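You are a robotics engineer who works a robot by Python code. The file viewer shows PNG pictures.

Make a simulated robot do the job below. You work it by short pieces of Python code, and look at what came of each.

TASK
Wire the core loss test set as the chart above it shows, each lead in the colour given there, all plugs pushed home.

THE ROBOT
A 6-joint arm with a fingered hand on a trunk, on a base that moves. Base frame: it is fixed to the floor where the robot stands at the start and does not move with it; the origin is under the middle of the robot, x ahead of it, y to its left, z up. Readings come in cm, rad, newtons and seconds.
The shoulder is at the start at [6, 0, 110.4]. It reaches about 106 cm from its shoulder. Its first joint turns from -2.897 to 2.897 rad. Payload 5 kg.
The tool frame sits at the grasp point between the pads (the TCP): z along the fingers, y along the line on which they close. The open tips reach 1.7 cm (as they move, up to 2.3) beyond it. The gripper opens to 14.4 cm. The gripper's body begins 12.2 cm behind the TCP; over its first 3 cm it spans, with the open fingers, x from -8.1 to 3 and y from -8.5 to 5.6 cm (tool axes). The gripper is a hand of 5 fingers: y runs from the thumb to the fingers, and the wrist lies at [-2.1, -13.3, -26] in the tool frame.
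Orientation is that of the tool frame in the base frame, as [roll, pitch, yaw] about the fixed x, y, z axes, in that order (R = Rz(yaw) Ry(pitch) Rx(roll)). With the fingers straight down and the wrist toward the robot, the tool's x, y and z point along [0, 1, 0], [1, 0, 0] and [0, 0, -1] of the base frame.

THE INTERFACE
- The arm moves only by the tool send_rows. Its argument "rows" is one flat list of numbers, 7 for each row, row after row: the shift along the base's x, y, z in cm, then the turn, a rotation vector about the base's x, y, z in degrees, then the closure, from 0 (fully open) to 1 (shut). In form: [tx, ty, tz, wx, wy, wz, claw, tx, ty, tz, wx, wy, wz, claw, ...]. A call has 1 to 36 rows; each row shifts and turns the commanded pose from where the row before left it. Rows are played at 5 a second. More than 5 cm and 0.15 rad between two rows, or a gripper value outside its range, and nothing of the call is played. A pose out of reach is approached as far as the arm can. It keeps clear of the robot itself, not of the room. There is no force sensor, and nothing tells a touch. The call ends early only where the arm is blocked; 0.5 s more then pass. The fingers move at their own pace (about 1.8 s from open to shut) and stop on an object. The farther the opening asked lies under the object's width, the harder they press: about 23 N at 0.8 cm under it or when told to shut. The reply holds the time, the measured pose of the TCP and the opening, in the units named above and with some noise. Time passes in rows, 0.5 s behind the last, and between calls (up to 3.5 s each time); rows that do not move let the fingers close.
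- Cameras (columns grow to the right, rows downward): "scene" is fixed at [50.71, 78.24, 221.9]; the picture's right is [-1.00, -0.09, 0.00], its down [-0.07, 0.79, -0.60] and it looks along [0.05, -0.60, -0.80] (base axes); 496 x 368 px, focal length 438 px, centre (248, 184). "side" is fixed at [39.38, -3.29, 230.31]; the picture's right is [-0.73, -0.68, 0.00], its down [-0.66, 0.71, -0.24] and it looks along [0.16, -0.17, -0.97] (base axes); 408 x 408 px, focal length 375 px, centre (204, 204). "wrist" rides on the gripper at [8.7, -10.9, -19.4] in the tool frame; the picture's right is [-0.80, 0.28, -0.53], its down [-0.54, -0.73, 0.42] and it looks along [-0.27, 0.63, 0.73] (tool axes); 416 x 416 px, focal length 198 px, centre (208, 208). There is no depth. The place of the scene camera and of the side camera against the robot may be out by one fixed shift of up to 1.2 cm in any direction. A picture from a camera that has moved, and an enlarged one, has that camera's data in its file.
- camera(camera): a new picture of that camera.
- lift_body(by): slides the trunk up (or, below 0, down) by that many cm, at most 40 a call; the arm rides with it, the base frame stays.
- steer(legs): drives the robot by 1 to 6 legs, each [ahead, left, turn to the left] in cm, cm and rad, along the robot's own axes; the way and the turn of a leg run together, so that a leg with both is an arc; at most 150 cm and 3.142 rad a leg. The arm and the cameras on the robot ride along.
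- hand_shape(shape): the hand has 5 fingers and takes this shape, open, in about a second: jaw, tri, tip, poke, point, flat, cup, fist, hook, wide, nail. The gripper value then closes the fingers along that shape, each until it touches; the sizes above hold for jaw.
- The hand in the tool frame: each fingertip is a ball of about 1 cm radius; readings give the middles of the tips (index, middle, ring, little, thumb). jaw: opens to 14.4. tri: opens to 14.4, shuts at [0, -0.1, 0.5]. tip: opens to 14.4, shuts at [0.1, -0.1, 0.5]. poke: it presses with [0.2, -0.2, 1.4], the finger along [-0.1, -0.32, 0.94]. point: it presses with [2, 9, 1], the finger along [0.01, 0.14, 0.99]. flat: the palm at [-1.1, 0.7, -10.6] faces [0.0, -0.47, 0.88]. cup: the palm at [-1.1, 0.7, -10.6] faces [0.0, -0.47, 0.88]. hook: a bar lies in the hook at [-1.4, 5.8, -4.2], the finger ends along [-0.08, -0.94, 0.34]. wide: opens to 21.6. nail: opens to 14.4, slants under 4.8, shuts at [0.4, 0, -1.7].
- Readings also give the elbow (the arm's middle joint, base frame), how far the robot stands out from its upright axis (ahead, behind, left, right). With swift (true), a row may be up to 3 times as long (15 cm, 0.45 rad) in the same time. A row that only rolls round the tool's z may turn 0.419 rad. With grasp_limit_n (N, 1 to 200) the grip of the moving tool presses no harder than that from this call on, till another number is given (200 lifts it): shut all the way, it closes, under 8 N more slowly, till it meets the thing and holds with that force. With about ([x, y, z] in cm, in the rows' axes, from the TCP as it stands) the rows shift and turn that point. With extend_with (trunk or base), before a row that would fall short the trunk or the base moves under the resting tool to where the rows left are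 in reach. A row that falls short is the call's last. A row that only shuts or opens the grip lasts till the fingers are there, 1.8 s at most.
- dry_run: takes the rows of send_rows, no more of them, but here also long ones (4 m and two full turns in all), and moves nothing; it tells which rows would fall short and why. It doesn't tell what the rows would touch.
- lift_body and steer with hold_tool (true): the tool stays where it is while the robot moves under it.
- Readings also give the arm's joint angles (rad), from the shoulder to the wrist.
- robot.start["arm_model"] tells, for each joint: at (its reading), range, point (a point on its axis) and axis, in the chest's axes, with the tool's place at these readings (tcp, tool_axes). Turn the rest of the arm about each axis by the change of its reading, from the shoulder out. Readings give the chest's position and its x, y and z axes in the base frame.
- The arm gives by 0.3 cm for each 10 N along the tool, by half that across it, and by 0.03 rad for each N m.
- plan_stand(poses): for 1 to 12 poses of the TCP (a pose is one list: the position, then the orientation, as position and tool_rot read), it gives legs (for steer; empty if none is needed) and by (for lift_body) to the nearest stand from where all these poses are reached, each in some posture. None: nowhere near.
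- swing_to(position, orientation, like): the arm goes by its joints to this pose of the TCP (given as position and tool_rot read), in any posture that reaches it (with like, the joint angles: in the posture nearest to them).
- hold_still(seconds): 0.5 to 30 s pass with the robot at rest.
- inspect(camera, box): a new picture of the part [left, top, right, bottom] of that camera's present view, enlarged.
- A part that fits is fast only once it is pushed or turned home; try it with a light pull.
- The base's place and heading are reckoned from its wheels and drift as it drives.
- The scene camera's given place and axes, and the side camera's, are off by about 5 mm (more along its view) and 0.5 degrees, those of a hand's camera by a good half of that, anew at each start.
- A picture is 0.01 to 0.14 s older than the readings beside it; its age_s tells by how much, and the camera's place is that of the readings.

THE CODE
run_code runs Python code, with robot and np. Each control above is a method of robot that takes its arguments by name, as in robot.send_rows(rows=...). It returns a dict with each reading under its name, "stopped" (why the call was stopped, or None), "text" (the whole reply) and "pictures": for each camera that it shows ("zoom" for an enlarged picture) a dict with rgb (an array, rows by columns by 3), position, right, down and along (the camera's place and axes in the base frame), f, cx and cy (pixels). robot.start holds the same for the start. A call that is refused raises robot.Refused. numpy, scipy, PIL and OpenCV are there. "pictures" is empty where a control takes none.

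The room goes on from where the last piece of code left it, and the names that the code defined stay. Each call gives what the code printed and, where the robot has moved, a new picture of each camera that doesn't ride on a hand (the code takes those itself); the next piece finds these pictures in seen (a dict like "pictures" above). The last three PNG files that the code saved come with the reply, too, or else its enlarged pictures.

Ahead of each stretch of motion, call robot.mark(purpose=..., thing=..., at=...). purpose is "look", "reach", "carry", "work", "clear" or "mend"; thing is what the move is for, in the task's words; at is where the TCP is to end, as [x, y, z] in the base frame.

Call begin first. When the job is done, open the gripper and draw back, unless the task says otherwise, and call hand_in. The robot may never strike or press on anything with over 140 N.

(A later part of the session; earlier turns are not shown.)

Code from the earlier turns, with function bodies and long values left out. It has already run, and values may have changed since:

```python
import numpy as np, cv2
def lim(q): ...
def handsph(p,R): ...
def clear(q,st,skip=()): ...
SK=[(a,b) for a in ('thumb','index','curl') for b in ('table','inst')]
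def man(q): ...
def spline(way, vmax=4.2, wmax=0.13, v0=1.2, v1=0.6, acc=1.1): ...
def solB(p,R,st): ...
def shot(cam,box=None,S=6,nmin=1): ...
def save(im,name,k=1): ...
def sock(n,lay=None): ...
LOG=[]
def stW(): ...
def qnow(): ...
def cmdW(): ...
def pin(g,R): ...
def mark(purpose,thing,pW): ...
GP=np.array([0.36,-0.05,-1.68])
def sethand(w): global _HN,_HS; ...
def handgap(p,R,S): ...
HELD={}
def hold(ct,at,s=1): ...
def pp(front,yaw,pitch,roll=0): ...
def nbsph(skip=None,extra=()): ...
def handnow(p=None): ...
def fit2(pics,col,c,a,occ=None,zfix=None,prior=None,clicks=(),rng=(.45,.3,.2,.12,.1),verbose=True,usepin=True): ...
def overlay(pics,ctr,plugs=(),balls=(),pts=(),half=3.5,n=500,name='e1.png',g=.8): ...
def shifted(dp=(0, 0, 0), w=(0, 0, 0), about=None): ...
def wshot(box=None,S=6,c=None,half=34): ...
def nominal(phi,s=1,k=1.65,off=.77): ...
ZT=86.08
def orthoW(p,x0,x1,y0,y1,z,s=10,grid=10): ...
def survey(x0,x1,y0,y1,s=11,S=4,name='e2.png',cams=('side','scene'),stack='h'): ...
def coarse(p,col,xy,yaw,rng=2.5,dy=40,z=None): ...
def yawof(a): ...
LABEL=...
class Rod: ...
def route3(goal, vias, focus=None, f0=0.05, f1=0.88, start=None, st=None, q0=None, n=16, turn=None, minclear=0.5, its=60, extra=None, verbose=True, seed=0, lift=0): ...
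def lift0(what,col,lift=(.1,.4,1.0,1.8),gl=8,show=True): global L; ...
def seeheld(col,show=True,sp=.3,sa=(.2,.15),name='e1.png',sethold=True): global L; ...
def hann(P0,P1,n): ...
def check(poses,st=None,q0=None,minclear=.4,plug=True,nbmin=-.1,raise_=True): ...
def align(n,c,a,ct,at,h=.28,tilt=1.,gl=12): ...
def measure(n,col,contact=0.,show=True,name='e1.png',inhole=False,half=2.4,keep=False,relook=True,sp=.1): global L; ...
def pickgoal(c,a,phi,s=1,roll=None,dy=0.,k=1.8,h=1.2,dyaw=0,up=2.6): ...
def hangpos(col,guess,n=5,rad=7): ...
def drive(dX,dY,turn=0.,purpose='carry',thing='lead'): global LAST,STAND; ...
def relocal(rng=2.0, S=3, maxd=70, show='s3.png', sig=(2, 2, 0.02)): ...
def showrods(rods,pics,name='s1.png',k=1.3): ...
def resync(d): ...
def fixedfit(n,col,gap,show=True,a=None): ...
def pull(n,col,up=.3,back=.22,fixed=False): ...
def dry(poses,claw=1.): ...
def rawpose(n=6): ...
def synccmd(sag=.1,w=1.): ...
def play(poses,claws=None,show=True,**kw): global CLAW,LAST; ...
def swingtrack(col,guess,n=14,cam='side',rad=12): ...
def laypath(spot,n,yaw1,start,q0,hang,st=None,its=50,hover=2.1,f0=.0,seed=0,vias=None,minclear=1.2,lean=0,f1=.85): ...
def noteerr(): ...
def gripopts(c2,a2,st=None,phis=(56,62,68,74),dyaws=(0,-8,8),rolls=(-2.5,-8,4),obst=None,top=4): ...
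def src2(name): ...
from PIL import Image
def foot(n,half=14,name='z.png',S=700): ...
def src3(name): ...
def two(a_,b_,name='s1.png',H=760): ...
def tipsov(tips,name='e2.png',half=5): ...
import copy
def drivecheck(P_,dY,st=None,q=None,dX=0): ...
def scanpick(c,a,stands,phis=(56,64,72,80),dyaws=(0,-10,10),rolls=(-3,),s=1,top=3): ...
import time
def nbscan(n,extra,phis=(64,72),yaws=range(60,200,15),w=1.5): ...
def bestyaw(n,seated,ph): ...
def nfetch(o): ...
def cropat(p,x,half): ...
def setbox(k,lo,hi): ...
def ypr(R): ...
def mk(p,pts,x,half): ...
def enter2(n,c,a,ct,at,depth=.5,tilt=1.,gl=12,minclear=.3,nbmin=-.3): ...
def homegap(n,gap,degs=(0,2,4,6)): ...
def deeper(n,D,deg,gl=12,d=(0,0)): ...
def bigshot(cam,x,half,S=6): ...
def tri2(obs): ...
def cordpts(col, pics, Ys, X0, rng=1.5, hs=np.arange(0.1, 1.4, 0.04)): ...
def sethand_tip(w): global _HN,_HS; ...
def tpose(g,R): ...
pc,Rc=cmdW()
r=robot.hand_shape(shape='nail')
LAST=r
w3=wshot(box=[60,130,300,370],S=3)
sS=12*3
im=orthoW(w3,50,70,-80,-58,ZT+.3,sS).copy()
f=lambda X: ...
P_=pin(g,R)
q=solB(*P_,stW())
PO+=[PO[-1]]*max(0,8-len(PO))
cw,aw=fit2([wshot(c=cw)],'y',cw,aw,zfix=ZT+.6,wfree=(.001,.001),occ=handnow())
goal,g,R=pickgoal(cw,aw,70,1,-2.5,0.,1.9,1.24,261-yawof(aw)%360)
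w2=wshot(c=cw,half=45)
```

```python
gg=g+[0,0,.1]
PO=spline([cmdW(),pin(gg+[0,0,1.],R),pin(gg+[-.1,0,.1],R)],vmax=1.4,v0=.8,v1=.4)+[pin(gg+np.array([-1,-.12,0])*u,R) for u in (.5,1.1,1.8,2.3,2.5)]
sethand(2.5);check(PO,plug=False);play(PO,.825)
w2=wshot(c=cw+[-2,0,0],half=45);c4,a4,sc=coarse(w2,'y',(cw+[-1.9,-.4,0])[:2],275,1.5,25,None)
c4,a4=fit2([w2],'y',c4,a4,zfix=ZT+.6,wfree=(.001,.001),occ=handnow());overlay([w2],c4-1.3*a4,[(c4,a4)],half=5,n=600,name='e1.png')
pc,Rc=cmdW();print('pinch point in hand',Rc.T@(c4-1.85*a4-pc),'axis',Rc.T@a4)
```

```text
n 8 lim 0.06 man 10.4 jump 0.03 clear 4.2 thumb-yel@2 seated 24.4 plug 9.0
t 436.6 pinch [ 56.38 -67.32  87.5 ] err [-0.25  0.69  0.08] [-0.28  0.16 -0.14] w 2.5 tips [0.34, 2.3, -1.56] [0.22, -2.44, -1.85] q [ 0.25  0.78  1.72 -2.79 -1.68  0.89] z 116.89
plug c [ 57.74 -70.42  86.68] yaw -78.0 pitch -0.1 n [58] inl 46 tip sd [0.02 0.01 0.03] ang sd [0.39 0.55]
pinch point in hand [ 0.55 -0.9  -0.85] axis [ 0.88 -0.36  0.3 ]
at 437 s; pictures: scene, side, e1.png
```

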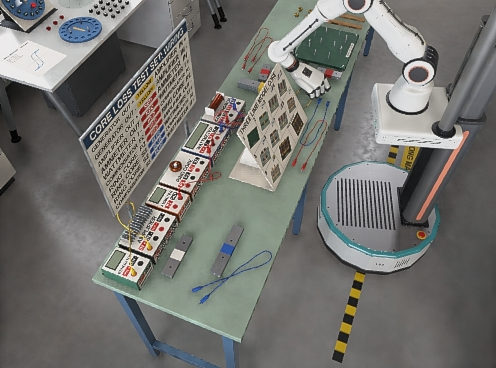

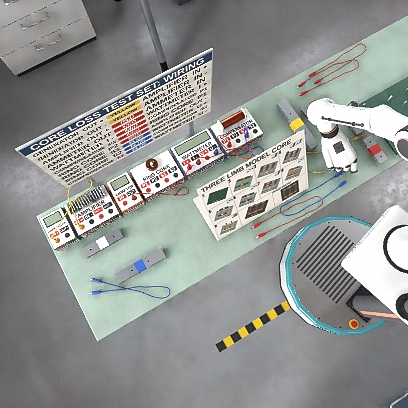

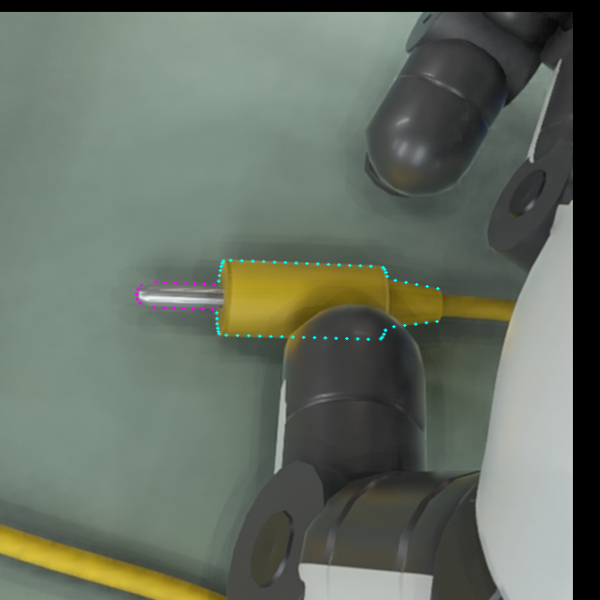

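```python
fw=np.array([np.cos(np.radians(261)),np.sin(np.radians(261)),0])
PO=[shifted(fw*.35+[-.15,0,-.05]),shifted(fw*.65+[-.3,0,-.14])];check(PO,plug=False);play(PO,.825,show=False)
play([cmdW()],1.0,grasp_limit_n=6);print(LAST['fingertips'][0],LAST['fingertips'][4])
f_=np.radians(70);at=np.array([np.sin(f_),-.1,np.cos(f_)]);at/=np.linalg.norm(at);hold(GP+[0,-.1,0]+1.85*at+.7*np.array([-np.cos(f_),0,np.sin(f_)]),at,1)
r_=lift0('yellow lead, first plug','y')
```

```text
n 2 lim 0.05 man 11.0 jump 0.01 clear 5.7 thumb-yel@0 seated 26.4 plug 9.0
t 439.3 pinch [ 56.04 -68.06  87.27] err [-0.19  0.6  -0.01] [-0.28  0.21 -0.27] w 0.51 tips [0.46, 1.11, -1.58] [0.35, -1.55, -1.72] q [ 0.27  0.78  1.73 -2.81 -1.67  0.88] z 116.89
[0.46, 1.11, -1.58] [0.35, -1.55, -1.72]
t 440.6 pinch [ 56.15 -68.03  89.16] err [-0.08  0.63  0.08] [-0.28  0.16 -0.19] w 0.27 tips [0.5, 1.03, -1.57] [0.32, -1.52, -1.87] q [ 0.27  0.74  1.74 -2.79 -1.7   0.89] z 116.88
plug c [ 56.05 -70.79  88.27] yaw -95.9 pitch -0.7 n [60, 0, 0] inl 51 tip sd [0.21 0.2  0.23] ang sd [0.91 1.52]
in hand: front [ 2.08 -0.25 -0.2 ] phi 70.9 side -3.1 grip at -2.12 offset [-0.28 -0.08  0.78]
at 441 s; pictures: scene, side, e1.png
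```

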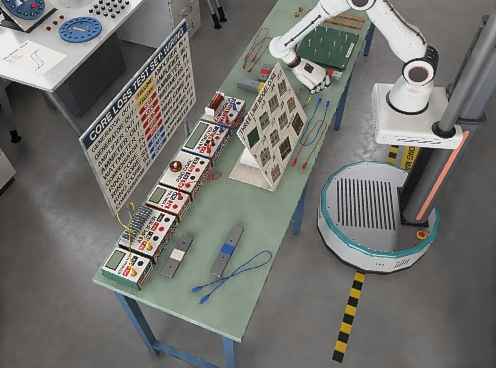

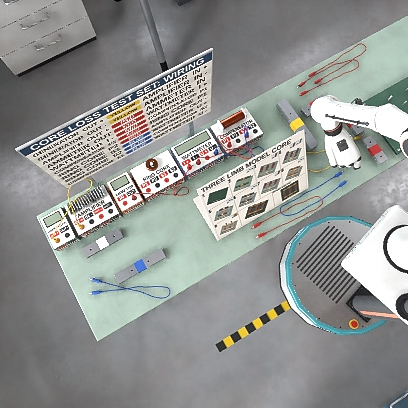

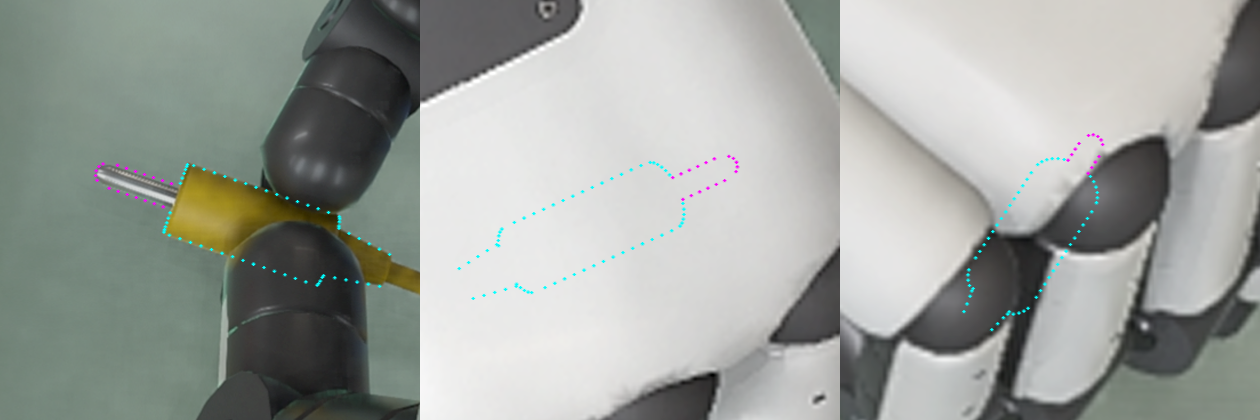

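```python
H0=copy.deepcopy(HELD);print(HELD['ct'],HELD['at'])
def insok(n,yaws,st,ph,extra=()):
    H=copy.deepcopy(HELD);nominal(ph,1,1.85,.7);sethand(1.6);o=[]
    for y in yaws:
        P_=pp(sock(n),y,90);q=solB(*P_,st)
        if q is None:o.append('%d: no ik'%y);continue
        cl=clear(q,st,SK);o.append('%d: l%.2f m%.0f c%.1f %s-%s nb%.1f'%(y,lim(q),man(q),*cl,min(handgap(*P_,nbsph(n,extra)).values())))
    HELD.update(H);sethand(.9);print(n,'st %.0f'%st[1],' | '.join(o))
for Y in (8,14,20,26):
    st=(11,Y,.27,116.85);insok('AI-',(215,225,235),st,72);insok('G-',(66,72,80),st,64,['AI-']);insok('RS2',(122,130,138),st,72)
```

```text
[ 2.08 -0.25 -0.2 ] [ 0.94 -0.05  0.33]
AI- st 8 215: l0.88 m12 c2.9 cam-table nb1.6 | 225: l1.05 m11 c1.8 cam-inst nb2.0 | 235: l0.99 m9 c-2.3 cam-inst nb2.3
G- st 8 66: no ik | 72: no ik | 80: no ik
RS2 st 8 122: l0.46 m11 c1.3 index-ring nb4.5 | 130: l0.43 m11 c2.1 index-ring nb4.2 | 138: l0.41 m11 c1.7 thumb-card nb3.7
AI- st 14 215: l0.90 m12 c2.9 cam-table nb1.6 | 225: l1.08 m11 c1.8 cam-inst nb2.0 | 235: l0.97 m9 c-2.3 cam-inst nb2.3
G- st 14 66: no ik | 72: no ik | 80: l0.25 m3 c3.2 palm-inst nb0.4
RS2 st 14 122: l0.48 m12 c1.3 index-ring nb4.5 | 130: l0.46 m11 c2.1 index-ring nb4.2 | 138: l0.47 m11 c1.7 thumb-card nb3.7
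AI- st 20 215: l0.95 m11 c2.9 cam-table nb1.6 | 225: l1.05 m10 c1.8 cam-inst nb2.0 | 235: l0.87 m8 c-2.3 cam-inst nb2.3
G- st 20 66: no ik | 72: l0.19 m4 c3.1 palm-inst nb0.6 | 80: l0.36 m7 c3.2 palm-inst nb0.4
RS2 st 20 122: l0.53 m11 c1.3 index-ring nb4.5 | 130: l0.52 m11 c2.1 index-ring nb4.2 | 138: l0.54 m11 c1.7 thumb-card nb3.7
AI- st 26 215: l1.02 m11 c2.9 cam-table nb1.6 | 225: l0.98 m9 c1.8 cam-inst nb2.0 | 235: l0.76 m7 c-2.3 cam-inst nb2.3
G- st 26 66: l0.18 m5 c3.0 palm-inst nb0.9 | 72: l0.31 m7 c3.1 palm-inst nb0.6 | 80: l0.47 m9 c3.2 palm-inst nb0.4
RS2 st 26 122: l0.60 m11 c1.3 index-ring nb4.5 | 130: l0.61 m11 c2.1 index-ring nb4.2 | 138: l0.64 m11 c1.7 thumb-card nb3.7
at 441 s; pictures: none, as the robot has not moved
```

```python
stL=(11,26,.27,116.85);so=sock('AI-');sethand(2.2)
def spotscore(x,y,yaw,st,phis=(58,64,70)):
    a_=np.array([np.cos(np.radians(yaw)),np.sin(np.radians(yaw)),0]);c_=np.array([x,y,ZT+.6]);best=-9
    for ph in phis:
        _,g,R=pickgoal(c_,a_,ph,1,-2.5,0.,1.85,1.2,0);P_=pin(g,R);q=solB(*P_,st)
        if q is None:continue
        best=max(best,min(clear(q,st,SK)[0],lim(q)*10,man(q)/2))
    return best
t0=time.time()
Ys=list(range(24,-5,-4));print('   ',Ys)
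for x in (72,68,64,60,56,52,48):
    row=[]
    for y in Ys:
        yw=np.degrees(np.arctan2(y-so[1],x-so[0]));row.append('%4.1f/%4.1f/%4.1f'%tuple(spotscore(x,y,yw+d,stL) for d in (-15,0,15)))
    print(x,' | '.join(row))
print(time.time()-t0);HELD.update(H0);sethand(.9)
survey(42,98,-12,52,s=11)
```

```text
[24, 20, 16, 12, 8, 4, 0, -4]
72 -0.8/-0.3/-1.0 |  0.2/ 0.1/ 0.4 |  0.2/ 0.1/ 1.1 |  0.1/ 0.4/ 1.9 | -9.0/ 0.7/ 2.6 | -9.0/ 1.1/ 1.7 | -9.0/ 0.9/ 1.0 | -9.0/-9.0/ 0.3
68  0.8/ 0.9/ 0.8 |  1.1/ 0.9/ 1.1 |  1.9/ 1.7/ 1.5 |  2.4/ 2.3/ 1.3 |  2.1/ 2.0/ 1.6 |  1.6/ 2.4/ 1.8 |  1.0/ 2.2/ 1.0 | -9.0/ 1.7/ 0.3
64  1.5/ 1.0/-0.2 |  1.4/ 0.3/-0.6 |  0.8/-0.4/-0.8 |  0.3/-0.6/-0.9 |  0.0/ 0.1/ 0.7 |  2.1/ 2.8/ 1.7 |  2.0/ 2.9/ 0.9 | -0.7/ 0.8/ 0.2
60 -1.3/-1.2/-1.2 | -1.2/-1.2/-1.2 | -1.2/-1.2/-1.2 | -1.2/-1.2/-1.2 | -0.3/-0.1/ 0.9 |  0.3/ 1.4/ 1.6 | -1.0/ 1.4/ 0.4 | -1.1/ 0.4/-0.3
56 -1.0/-1.2/-1.3 | -1.2/-1.3/-1.3 | -1.2/-1.3/-1.3 |  0.3/ 0.7/ 0.3 |  1.0/ 1.1/ 0.9 |  0.9/ 0.6/ 1.5 | -1.2/-1.0/ 0.3 | -3.1/-2.4/-0.9
52  0.9/ 0.9/ 0.4 |  0.9/ 0.9/ 0.1 |  0.9/ 0.9/-0.2 |  0.9/ 1.0/ 1.4 |  0.8/ 1.4/ 1.5 |  1.2/ 2.2/ 1.3 | -0.8/ 0.8/ 0.4 | -2.9/-0.7/-0.2
48  1.8/ 1.8/ 2.2 |  1.8/ 1.9/ 2.5 |  1.8/ 2.1/ 2.9 |  1.9/ 2.3/ 2.6 |  1.1/ 2.7/ 1.8 | -1.1/ 2.3/ 1.0 | -3.6/ 1.5/ 0.3 | -4.3/-0.6/-0.4
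24.594525575637817
at 441 s; pictures: e2.png
```

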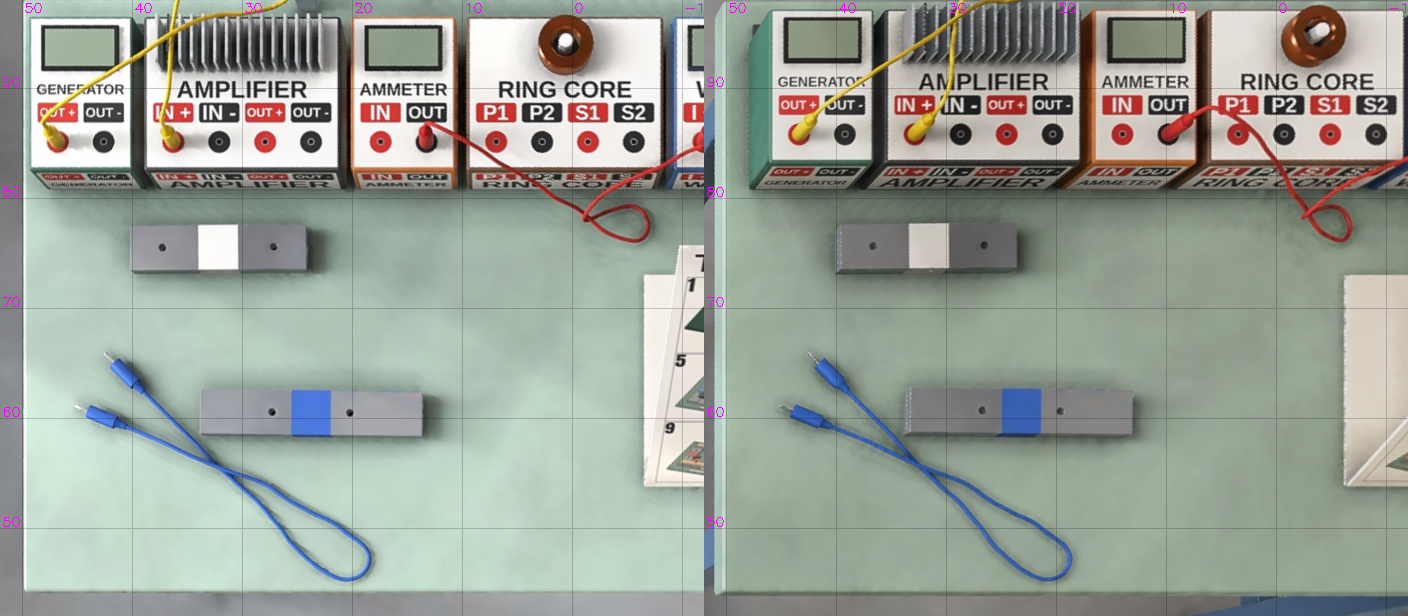

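```python
sethand(.9);st=stW()
for pos in ([54,-74,156],[52,-76,152],[50,-78,148],[55,-78,158]):
    for yaw,pit in ((220,55),(220,70),(205,55)):
        P_=pp(pos,yaw,pit);q=solB(*P_,st);print(pos,yaw,pit,None if q is None else (np.round(q,2),round(float(lim(q)),2),round(float(man(q)),1)))
```

```text
[54, -74, 156] 220 55 None
[54, -74, 156] 220 70 None
[54, -74, 156] 205 55 None
[52, -76, 152] 220 55 None
[52, -76, 152] 220 70 None
[52, -76, 152] 205 55 None
[50, -78, 148] 220 55 None
[50, -78, 148] 220 70 None
[50, -78, 148] 205 55 None
[55, -78, 158] 220 55 None
[55, -78, 158] 220 70 None
[55, -78, 158] 205 55 None
at 441 s; pictures: none, as the robot has not moved
```

```python
for pos in ([54,-62,156],[54,-72,155],[50,-66,148]):
    for yaw in (160,175,190,205):
        o=[]
        for pit in (53,68,82):
            P_=pp(pos,yaw,pit);q=solB(*P_,st);o.append('%d: %s'%(pit,'-' if q is None else 'q2 %.2f q4 %.1f q5 %.2f l%.2f m%.0f'%(q[1],q[3],q[4],lim(q),man(q))))
        print(pos,yaw,' | '.join(o))
```

```text
[54, -62, 156] 160 53: q2 -0.30 q4 -1.8 q5 -1.98 l0.78 m8 | 68: q2 -0.50 q4 -1.9 q5 -1.67 l0.97 m8 | 82: q2 -0.68 q4 -1.9 q5 -1.42 l0.79 m6
[54, -62, 156] 175 53: q2 -0.19 q4 -1.4 q5 -2.27 l0.59 m7 | 68: q2 -0.39 q4 -1.5 q5 -2.01 l0.86 m9 | 82: q2 -0.55 q4 -1.4 q5 -1.85 l0.91 m8
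[54, -62, 156] 190 53: q2 -0.06 q4 -1.0 q5 -2.64 l0.22 m5 | 68: q2 -0.25 q4 -1.1 q5 -2.36 l0.50 m8 | 82: q2 -0.39 q4 -1.1 q5 -2.24 l0.63 m8
[54, -62, 156] 205 53: - | 68: q2 -0.09 q4 -0.7 q5 -2.83 l0.03 m4 | 82: q2 -0.22 q4 -0.7 q5 -2.65 l0.21 m6
[54, -72, 155] 160 53: q2 -0.17 q4 -1.5 q5 -2.20 l0.66 m7 | 68: q2 -0.37 q4 -1.5 q5 -1.94 l0.93 m9 | 82: q2 -0.53 q4 -1.4 q5 -1.77 l0.89 m9
[54, -72, 155] 175 53: q2 -0.04 q4 -1.1 q5 -2.56 l0.31 m5 | 68: q2 -0.23 q4 -1.2 q5 -2.28 l0.58 m8 | 82: q2 -0.37 q4 -1.1 q5 -2.16 l0.70 m9
[54, -72, 155] 190 53: - | 68: q2 -0.07 q4 -0.8 q5 -2.71 l0.15 m5 | 82: q2 -0.20 q4 -0.8 q5 -2.56 l0.30 m7
[54, -72, 155] 205 53: - | 68: - | 82: -
[50, -66, 148] 160 53: q2 -0.47 q4 -1.7 q5 -1.99 l0.88 m9 | 68: q2 -0.65 q4 -1.6 q5 -1.81 l0.76 m8 | 82: q2 -0.80 q4 -1.5 q5 -1.72 l0.56 m6
[50, -66, 148] 175 53: q2 -0.35 q4 -1.4 q5 -2.28 l0.58 m9 | 68: q2 -0.51 q4 -1.3 q5 -2.15 l0.71 m9 | 82: q2 -0.64 q4 -1.2 q5 -2.12 l0.64 m8
[50, -66, 148] 190 53: q2 -0.23 q4 -1.1 q5 -2.63 l0.23 m6 | 68: q2 -0.36 q4 -1.0 q5 -2.50 l0.36 m7 | 82: q2 -0.46 q4 -0.9 q5 -2.49 l0.37 m7
[50, -66, 148] 205 53: - | 68: - | 82: -
at 441 s; pictures: none, as the robot has not moved
```

```python
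G1=pp([57.8,-69.5,144],178,55);G2=pp([54,-64,156],175,55)
way=route3(G1,[np.array([56.3,-70.3,96.]),np.array([57,-69.5,112.]),np.array([57.8,-69.5,130.])],focus=HELD['ct'],f0=.05,f1=.8,turn=-1,minclear=3.)
PO=spline([cmdW()]+way,vmax=3.2,v1=1.);PH=hann(PO[-1],G2,12)
i=check(PO+PH,raise_=False)
for k,P_ in list(enumerate(PO+PH))[::3]:print(k,np.round(P_[0]+P_[1]@HELD['ct'],1),ypr(P_[1]),np.round(i['qs'][k],2),'%.1f %s-%s'%clear(i['qs'][k],st,SK))
_=dry(PO+PH)
```

```text
turn -85 [0. 0. 0. 0. 0. 0. 0. 0. 0.] cost 37.8 n 21 lim 0.09 man 9.5 jump 0.13 clear (np.float64(6.3), 'fore', 'card', 0) q [ 0.94 -0.18  1.49 -1.51 -2.1   1.68]
n 34 lim 0.09 man 7.2 jump 0.12 clear 6.3 fore-card@0 seated 27.5 plug 3.2
0 [ 56.1 -70.7  89.9] (264, -1, -3) [ 0.27  0.71  1.74 -2.78 -1.74  0.89] 6.3 fore-card
3 [ 56.4 -70.1  98.5] (253, 7, -2) [ 0.37  0.56  1.69 -2.5  -1.97  0.98] 10.4 palm-card
6 [ 56.7 -69.7 106.4] (235, 18, -2) [ 0.53  0.42  1.65 -2.16 -2.14  1.11] 14.2 palm-card
9 [ 57.1 -69.5 113.4] (217, 30, -1) [ 0.69  0.25  1.68 -1.92 -2.15  1.19] 17.9 curl-card
12 [ 57.5 -69.5 120.7] (200, 41, -1) [ 0.83  0.05  1.78 -1.75 -2.05  1.22] 21.9 index-card
15 [ 57.8 -69.5 129.3] (183, 52, 0) [ 0.92 -0.19  1.85 -1.67 -1.89  1.28] 26.7 index-card
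18 [ 57.8 -69.5 138.4] (178, 55, 0) [ 0.94 -0.23  1.67 -1.59 -1.97  1.5 ] 33.6 index-card
21 [ 57.8 -69.5 144. ] (178, 55, 0) [ 0.94 -0.18  1.49 -1.51 -2.1   1.68] 33.9 upper-table
24 [ 57.5 -69.  145.1] (178, 55, 0) [ 0.93 -0.19  1.47 -1.5  -2.12  1.72] 33.9 upper-table
27 [ 55.9 -66.8 150. ] (176, 55, 0) [ 0.91 -0.2   1.35 -1.45 -2.19  1.9 ] 33.9 upper-table
30 [ 54.3 -64.5 154.9] (175, 55, 0) [ 0.87 -0.19  1.2  -1.4  -2.27  2.09] 33.9 upper-table
33 [ 54. -64. 156.] (175, 55, 0) [ 0.87 -0.19  1.16 -1.39 -2.29  2.14] 33.9 upper-table
every row is in reach
fingertips at the last pose, as now bent (base frame): [[33.1, -74.9, 158.0], [30.1, -75.2, 164.5], [31.1, -76.2, 166.6], [31.9, -76.8, 168.1], [32.1, -77.1, 158.3]]
at 441 s; pictures: scene, side
```

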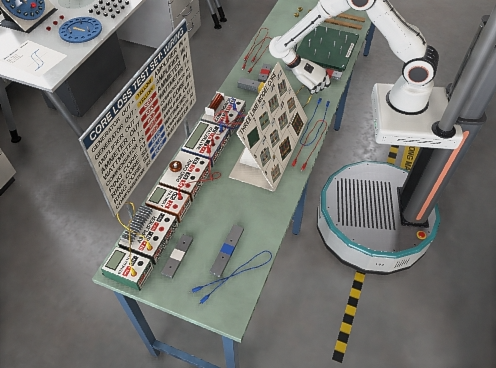

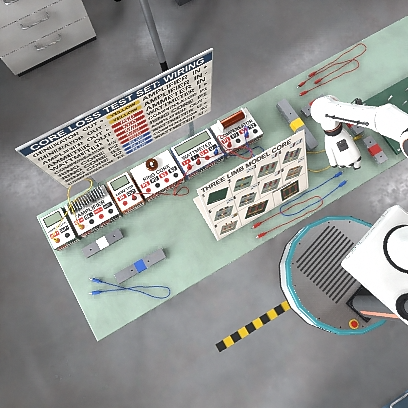

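```python
mark('carry','yellow lead to '+LABEL['AI-'],G2[0]);play(PO[:19],1.0,grasp_limit_n=10)
two(cropat(bigshot('scene',[60,-72,ZT+4],16,14),[60,-72,ZT+4],15),cropat(bigshot('side',[60,-72,ZT+4],16,14),[60,-72,ZT+4],15),H=600)
```

```text
t 445.7 pinch [ 58.33 -68.93 140.55] err [-0.01  0.51 -0.03] [0.24 0.24 0.21] w 0.29 tips [0.5, 1.03, -1.57] [0.37, -1.53, -1.82] q [ 0.93 -0.23  1.67 -1.59 -1.97  1.51] z 116.88
at 447 s; pictures: scene, side, s1.png
```

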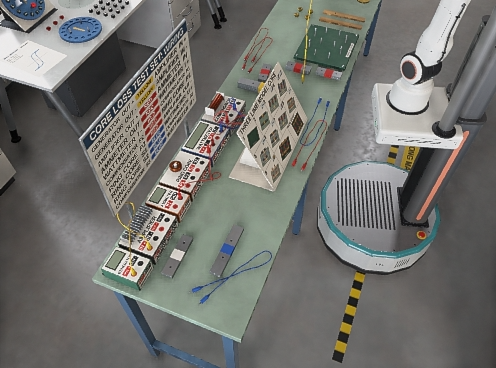

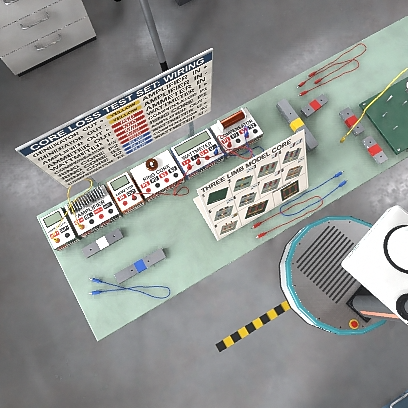

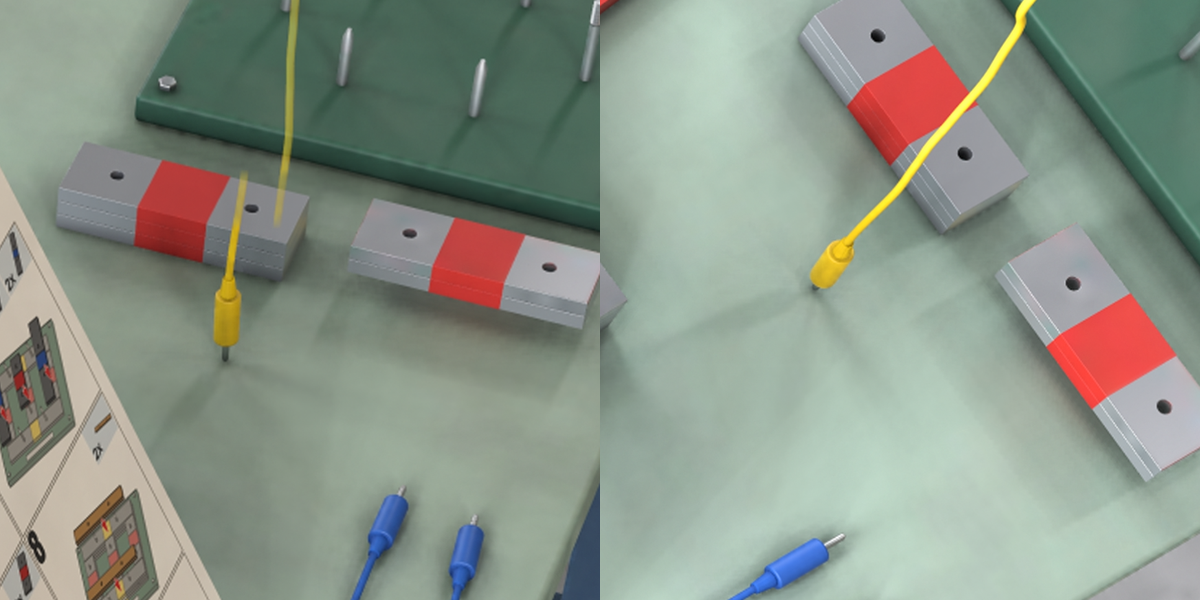

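```python
r_=seeheld('y',show=False);sethand(.9)
hp=hangpos('y',np.array([63,-69.5,88.]),n=2);print(hp)
pc,Rc=cmdW();print('held front',pc+Rc@HELD['ct'])
G2=pp([54,-64,156],175,55);PH=hann(cmdW(),G2,12);i=check(PH)
st=stW();dv=np.array([0,26-st[1],0]);S2=(G2[0]+dv,G2[1]);stL=(st[0],26,st[2],st[3])
PL=laypath((69,11.5),'AI-',220,S2,i['qs'][-1],(4.5,-.4,-50.5),st=stL)
j=check(PL,st=stL,q0=i['qs'][-1],raise_=False)
for k,P_ in list(enumerate(PL))[::3]:print(k,np.round(P_[0]+P_[1]@HELD['ct'],1),ypr(P_[1]),np.round(j['qs'][k],2),'%.1f %s-%s'%clear(j['qs'][k],stL,SK))
```

```text
plug c [ 57.89 -69.4  138.31] yaw 174.0 pitch 55.9 n [47, 0, 0] inl 46 tip sd [0.23 0.21 0.21] ang sd [0.82 1.8 ]
in hand: front [ 2.05 -0.15 -0.11] phi 69.9 side -0.8 grip at -2.13 offset [-0.31 -0.07  0.84]
scene 2 swing [0. 0. 0.]
side 2 swing [0. 0. 0.]
[ 63.3  -71.06  87.51]
held front [ 57.89 -69.4  138.31]
n 12 lim 0.52 man 6.7 jump 0.11 clear 33.7 index-card@0 seated 57.8 plug 33.9
turn 45 [0. 0. 0. 0. 0. 0. 0. 0. 0.] cost 22.1 n 17 lim 0.9 man 9.3 jump 0.15 clear (np.float64(3.8), 'thumb', 'fins', 16) q [ 0.63  0.94  1.46 -1.32 -1.78 -0.06]
n 37 lim 0.52 man 6.7 jump 0.10 clear 3.8 thumb-fins@36 seated 2.4 plug 0.7
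0 [ 54.  24. 156.] (175, 55, 0) [ 0.85 -0.16  1.11 -1.38 -2.34  2.18] 33.8 upper-table
3 [ 55.4  22.4 153.9] (175, 55, 0) [ 0.86 -0.15  1.17 -1.42 -2.29  2.08] 33.8 upper-table
6 [ 59.2  17.9 148. ] (175, 55, 0) [ 0.91 -0.1   1.28 -1.51 -2.16  1.84] 33.8 upper-table
9 [ 63.1  13.5 142.1] (175, 55, 0) [ 0.94 -0.    1.34 -1.59 -2.05  1.64] 32.1 index-chart
12 [ 64.5  11.9 140. ] (175, 55, 0) [ 0.95  0.04  1.35 -1.61 -2.01  1.57] 30.3 index-chart
15 [ 65.9  13.  137.1] (177, 57, 0) [ 0.92  0.03  1.44 -1.65 -1.92  1.44] 28.7 index-chart
18 [ 70.4  15.7 131.3] (184, 62, 0) [ 0.85  0.08  1.55 -1.65 -1.76  1.15] 23.8 curl-chart
21 [ 75.4  18.7 125.9] (192, 69, 0) [ 0.79  0.2   1.57 -1.59 -1.7   0.87] 19.0 thumb-chart
24 [ 79.8  21.9 120.1] (202, 76, 0) [ 0.74  0.36  1.56 -1.49 -1.71  0.6 ] 14.3 thumb-chart
27 [ 82.5  25.2 113.5] (211, 83, 0) [ 0.7   0.55  1.52 -1.39 -1.78  0.37] 9.1 cam-card
30 [ 83.2  28.7 106.4] (218, 88, 0) [ 0.66  0.71  1.5  -1.32 -1.83  0.18] 8.9 fore-card
33 [83.3 30.7 98.9] (220, 90, 0) [ 0.64  0.85  1.48 -1.31 -1.81  0.02] 6.9 thumb-fins
36 [83.3 31.1 94.2] (220, 90, 0) [ 0.63  0.94  1.46 -1.32 -1.78 -0.06] 3.8 thumb-fins
at 447 s; pictures: 1953_zoom.png, 1954_zoom.png, 1955_zoom.png
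```

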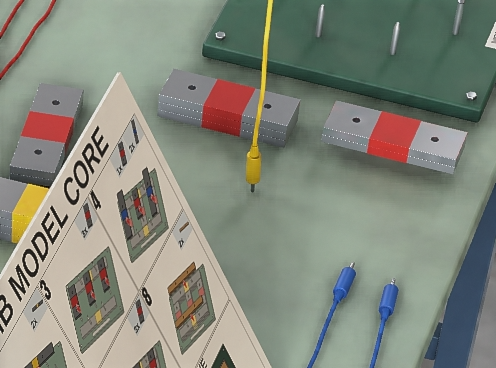

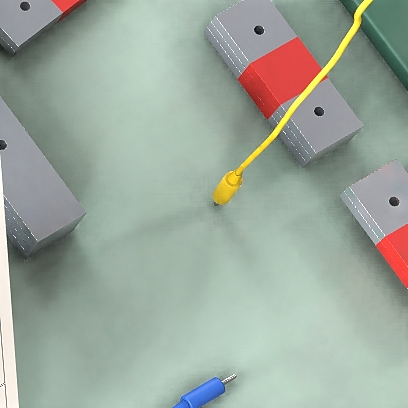

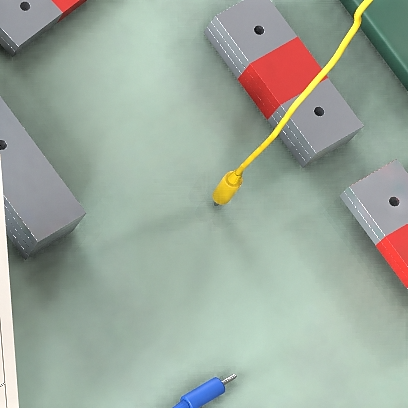

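```python
G2=pp([52.5,-64,156],175,55);PH=hann(cmdW(),G2,13);i=check(PH);print(np.round(i['qs'][-1],2));assert i['qs'][-1][1]>-.35
mark('carry','yellow lead to '+LABEL['AI-'],G2[0]);play(PH,1.0,grasp_limit_n=10)
st=stW();r_=drive(11-st[0],26.5-st[1],thing='yellow lead to '+LABEL['AI-'])
r_=relocal(rng=3.,S=4,maxd=140);print(stW())
r_=seeheld('y',show=False);pc,Rc=cmdW();print(pc+Rc@HELD['ct'])
```

```text
n 13 lim 0.48 man 6.7 jump 0.10 clear 33.7 index-card@0 seated 57.8 plug 33.9
[ 0.87 -0.2   1.14 -1.34 -2.38  2.19]
t 449.8 pinch [ 52.85 -63.49 158.4 ] err [-0.15  0.5   0.14] [0.32 0.23 0.29] w 0.29 tips [0.5, 1.03, -1.57] [0.37, -1.53, -1.82] q [ 0.87 -0.19  1.13 -1.33 -2.39  2.21] z 116.88
stopped None base [ 12.61  22.38   0.26 116.79]
t 454.8 pinch [ 54.66  20.31 158.28] err [0.19 0.63 0.03] [ 0.01  0.03 -0.25] w 0.21 tips [0.5, 1.03, -1.57] [0.31, -1.47, -1.65] q [ 0.86 -0.2   1.14 -1.35 -2.37  2.2 ] z 116.79
['G-', 'AI-', 'AO+', 'AO-', 'MI', 'RP1', 'RP2', 'RS1', 'RS2'] [1.3 0.9 0.9 0.7 0.5 0.4 0.5 0.9 1.5] stand [-0.18  0.73  0.  ] [ 12.34  23.17   0.26 116.79]
['G-', 'AI-', 'AO+', 'AO-', 'MI', 'RP1', 'RP2', 'RS1', 'RS2'] [1.3 1.  1.  0.7 0.5 0.3 0.6 0.9 1.4] stand [-0.19  0.79  0.  ] [ 12.35  23.22   0.26 116.79]
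(np.float64(12.350022519888228), np.float64(23.216291432124873), np.float64(0.2622505109942804), np.float64(116.78999999999999))
Traceback (most recent call last):
  File "code297", line 5, in <module>
    r_=seeheld('y',show=False);pc,Rc=cmdW();print(pc+Rc@HELD['ct'])
TypeError: bad operand type for unary -: 'list'
at 461 s; pictures: scene, side, s3.png
```

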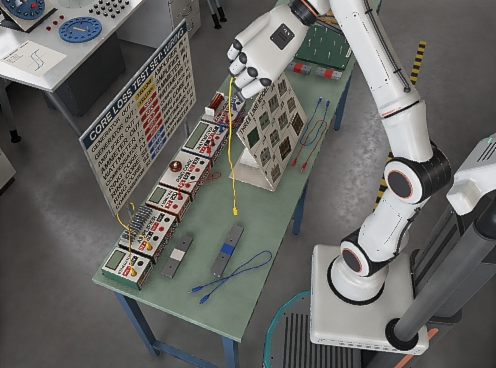

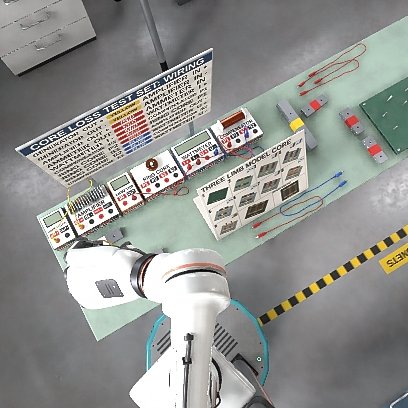

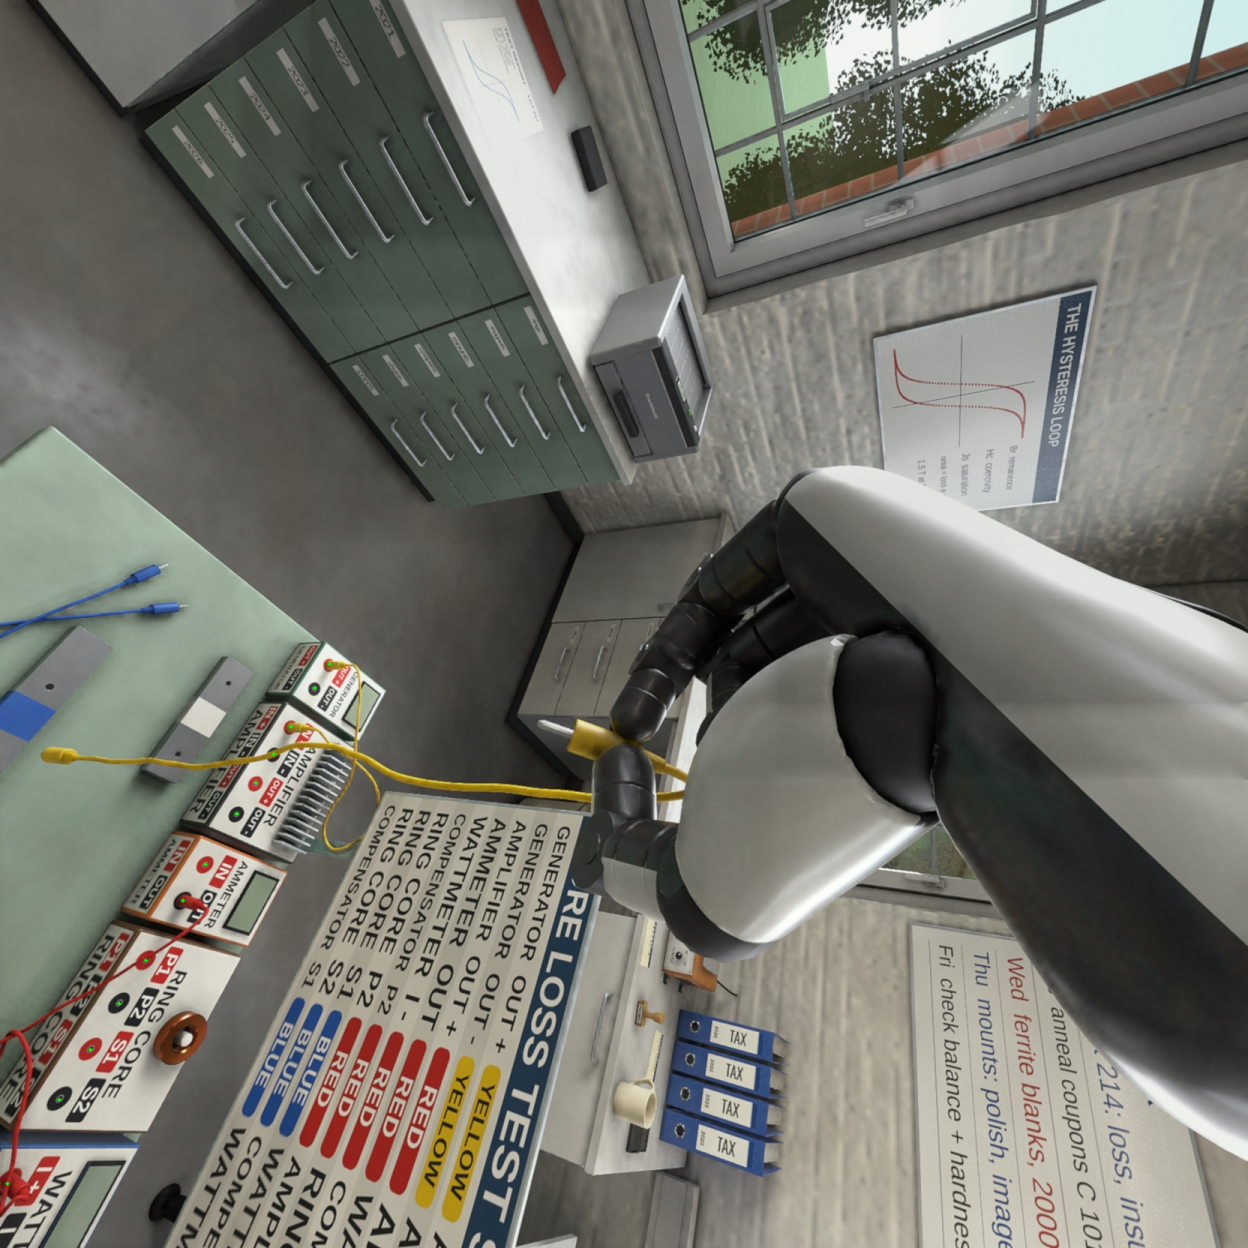

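```python
PLAY0=PL;PL=2.68
import dis,types
mine=set('H H0 ST REM ALL YAWS TAB CON res ok F3 PS RS GT RT G1 G2 PH S2 K P1 P2 P3 W_ PO PO2 A_ B_ mk lo hi pts f d w v t g R q i j r p im old best goal way off hp dv dW fw x0 so st cl tips ft piv ax sS two foot cropat bigshot tri2 cordpts setbox deeper homegap enter2 insok spotscore scanpick nbscan bestyaw nfetch drivecheck tipsov tpose'.split())
def gl_(co):
    s={x.argval for x in dis.get_instructions(co) if x.opname=='LOAD_GLOBAL'}
    for k in co.co_consts:
        if isinstance(k,types.CodeType):s|=gl_(k)
    return s
USED={}
for k_,v_ in list(globals().items()):
    if isinstance(v_,types.FunctionType) and v_.__globals__ is globals() and k_ not in mine:
        for n_ in gl_(v_.__code__):USED.setdefault(n_,[]).append(k_)
print({n_:USED[n_] for n_ in USED if n_ in mine})
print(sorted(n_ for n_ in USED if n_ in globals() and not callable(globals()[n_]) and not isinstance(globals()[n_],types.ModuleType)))
r_=seeheld('y',show=False);pc,Rc=cmdW();cf=pc+Rc@HELD['ct'];print(cf)
hp=hangpos('y',cf+[5,-1,-51],n=3);print(hp-cf)
```

```text
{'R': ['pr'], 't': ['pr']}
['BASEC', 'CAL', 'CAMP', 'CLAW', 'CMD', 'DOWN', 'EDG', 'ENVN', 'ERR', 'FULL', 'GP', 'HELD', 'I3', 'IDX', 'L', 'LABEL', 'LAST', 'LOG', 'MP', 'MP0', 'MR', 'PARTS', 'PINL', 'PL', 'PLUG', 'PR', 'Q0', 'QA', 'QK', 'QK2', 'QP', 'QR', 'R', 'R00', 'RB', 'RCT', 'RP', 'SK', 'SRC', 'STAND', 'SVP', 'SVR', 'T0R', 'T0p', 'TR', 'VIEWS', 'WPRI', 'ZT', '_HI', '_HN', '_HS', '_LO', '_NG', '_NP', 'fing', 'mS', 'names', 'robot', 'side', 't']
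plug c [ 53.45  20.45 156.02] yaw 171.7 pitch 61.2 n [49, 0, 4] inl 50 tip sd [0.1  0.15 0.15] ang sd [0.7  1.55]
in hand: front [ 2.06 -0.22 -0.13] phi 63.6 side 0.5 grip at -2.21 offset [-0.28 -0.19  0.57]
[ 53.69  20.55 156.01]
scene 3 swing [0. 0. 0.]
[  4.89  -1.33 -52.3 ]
at 461 s; pictures: 1995_zoom.png, 1996_zoom.png, 1997_zoom.png
```

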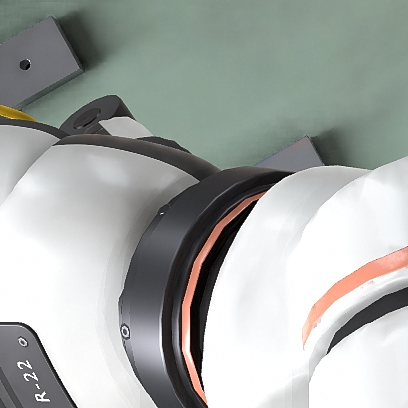

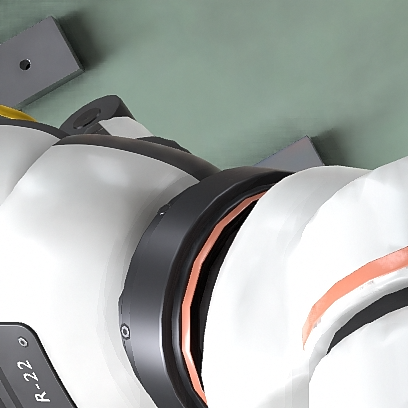

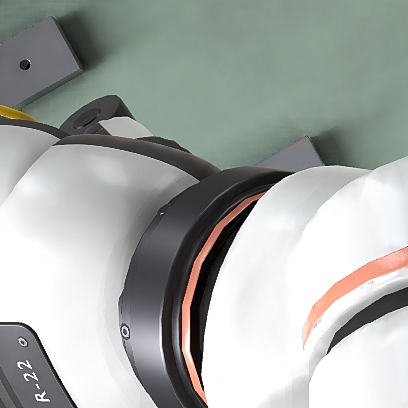

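```python
print(USED['fing'],USED['side'])
sethand(.9)
PA=laypath((69,11.5),'AI-',219,cmdW(),qnow(),(4.9,-1.3,-51.3),hover=4.)
j=check(PA,minclear=1.5);assert min(q_[1] for q_ in j['qs'])>-.35
mark('carry','yellow lead to '+LABEL['AI-'],PA[-1][0]);play(PA,1.0,grasp_limit_n=10)
r_=relocal(rng=1.5,S=3,maxd=60,show=None);print(stW())
r_=seeheld('y',show=False)
two(shot('scene',[90,150,270,330],4)['rgb'],shot('wrist',None,2)['rgb'],H=700)
```

```text
['gripopts'] ['pr']
turn 45 [0. 0. 0. 0. 0. 0. 0. 0. 0.] cost 21.7 n 17 lim 0.93 man 9.9 jump 0.15 clear (np.float64(4.9), 'thumb', 'fins', 16) q [ 0.55  0.8   1.58 -1.41 -1.64 -0.02]
n 37 lim 0.47 man 6.7 jump 0.09 clear 4.9 thumb-fins@36 seated 3.0 plug 2.6
t 470.2 pinch [82.76 31.6  98.44] err [0.05 0.7  0.1 ] [-0.16  0.2  -0.46] w 0.22 tips [0.5, 1.03, -1.57] [0.35, -1.51, -1.89] q [ 0.55  0.79  1.59 -1.4  -1.62 -0.03] z 116.78
['G-', 'AI-', 'AO+', 'AO-'] [17.   1.5  2.2  2. ] stand [ 0.11 -0.77  0.02] [ 12.31  22.67   0.28 116.78]
['G-', 'AI-', 'AO+', 'AO-'] [1.1 0.7 0.5 0.7] stand [-0.24  0.25  0.  ] [ 12.26  23.54   0.27 116.78]
(np.float64(12.254501766241905), np.float64(23.54035367204662), np.float64(0.2652659187468565), np.float64(116.77999999999999))
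plug c [82.95 31.47 96.19] yaw -118.3 pitch 85.2 n [40, 0, 29] inl 63 tip sd [0.09 0.1  0.17] ang sd [0.89 0.46]
in hand: front [ 2.07 -0.28 -0.23] phi 68.1 side -1.3 grip at -2.13 offset [-0.27 -0.18  0.65]
at 470 s; pictures: scene, side, s1.png
```

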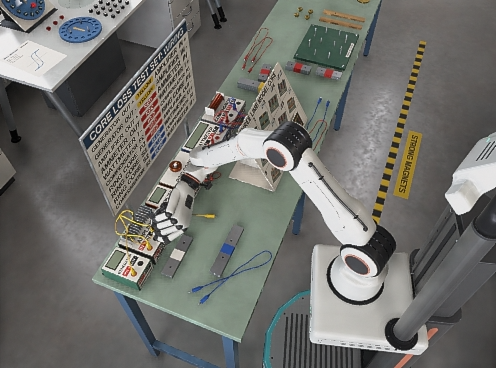

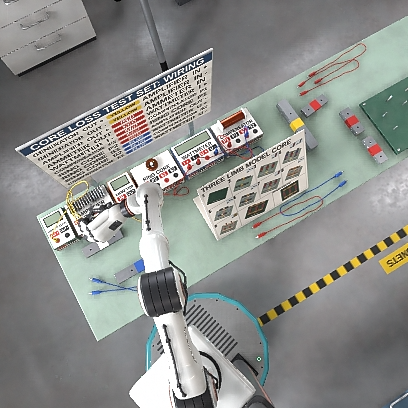

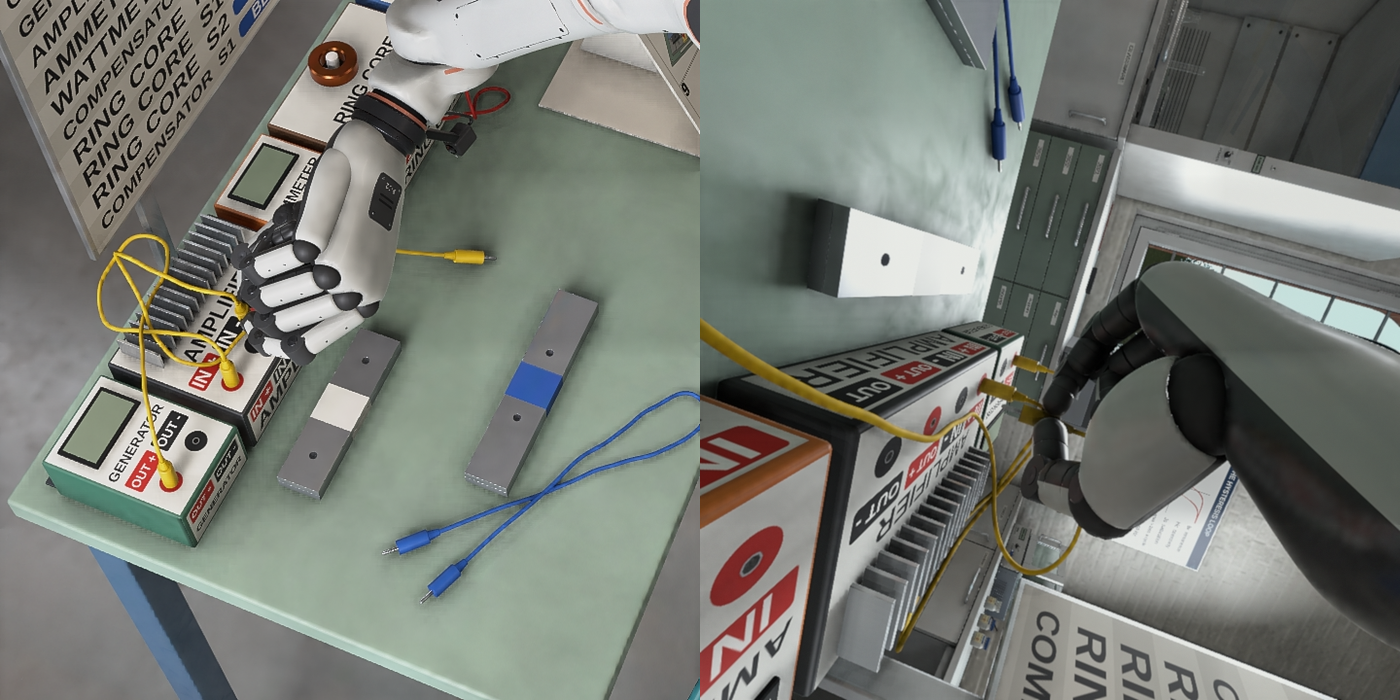

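```python
so=sock('AI-')
two(cropat(bigshot('scene',so+[2,0,2],10,14),so+[2,0,2],9),cropat(bigshot('side',so+[2,0,2],10,14),so+[2,0,2],9),H=600)
w=wshot(c=so+[0,0,2],half=50);Image.fromarray(w['rgb']).resize((800,800),Image.LANCZOS).save('s2.png')
```

```text
at 470 s; pictures: s1.png, s2.png
```

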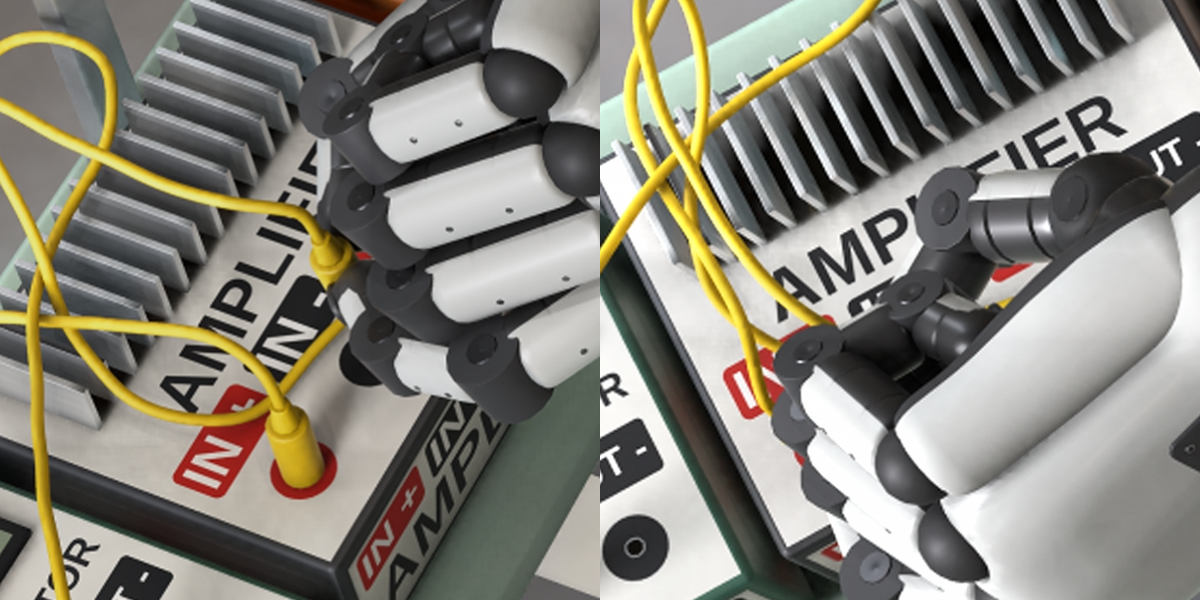

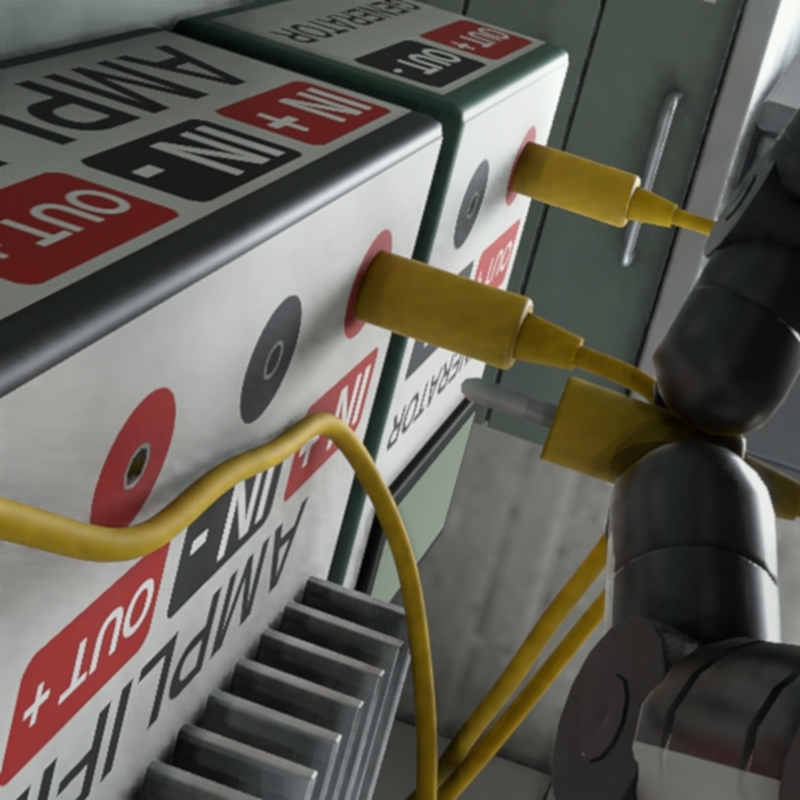

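```python
c,a,ct,at=measure('AI-','y',show=False)
align('AI-',c,a,ct,at,h=.35)
c,a,ct,at=measure('AI-','y')
```

```text
sockets 4 / 4 dvW [-0.02 -0.04 -0.02] [ 0.15 -0.02 -0.02] med 0.9
n [45, 0, 28] inl 65 dw [-0.02 -0.06  0.01] | in hand [ 2.06 -0.27 -0.2 ] phi 68.4 side -1.4 moved tip [-0.    0.02  0.03] | tip-sock [-0.45  0.23  2.67] sd [0.03 0.05] gap 4.07 lean [2.53 4.3 ]
n 6 lim 0.98 man 10.8 jump 0.02 clear 3.6 thumb-fins@5 seated 2.1 plug 9.0
t 471.7 pinch [82.68 31.63 95.96] err [ 0.01  0.73 -0.01] [-0.1   0.12 -0.32] w 0.22 tips [0.63, 1.01, -1.57] [0.36, -1.48, -1.76] q [ 0.57  0.89  1.56 -1.32 -1.7  -0.1 ] z 116.78
sockets 3 / 3 dvW [ 0.04 -0.1  -0.  ] [ 0.02 -0.01 -0.  ] med 1.2
n [56, 0, 25] inl 73 dw [-0.03 -0.05  0.  ] | in hand [ 2.1  -0.21 -0.14] phi 68.7 side -1.4 moved tip [0.04 0.06 0.06] | tip-sock [0.04 0.01 0.26] sd [0.03 0.06] gap 1.66 lean [0.2  0.35]
at 472 s; pictures: scene, side, e1.png
```

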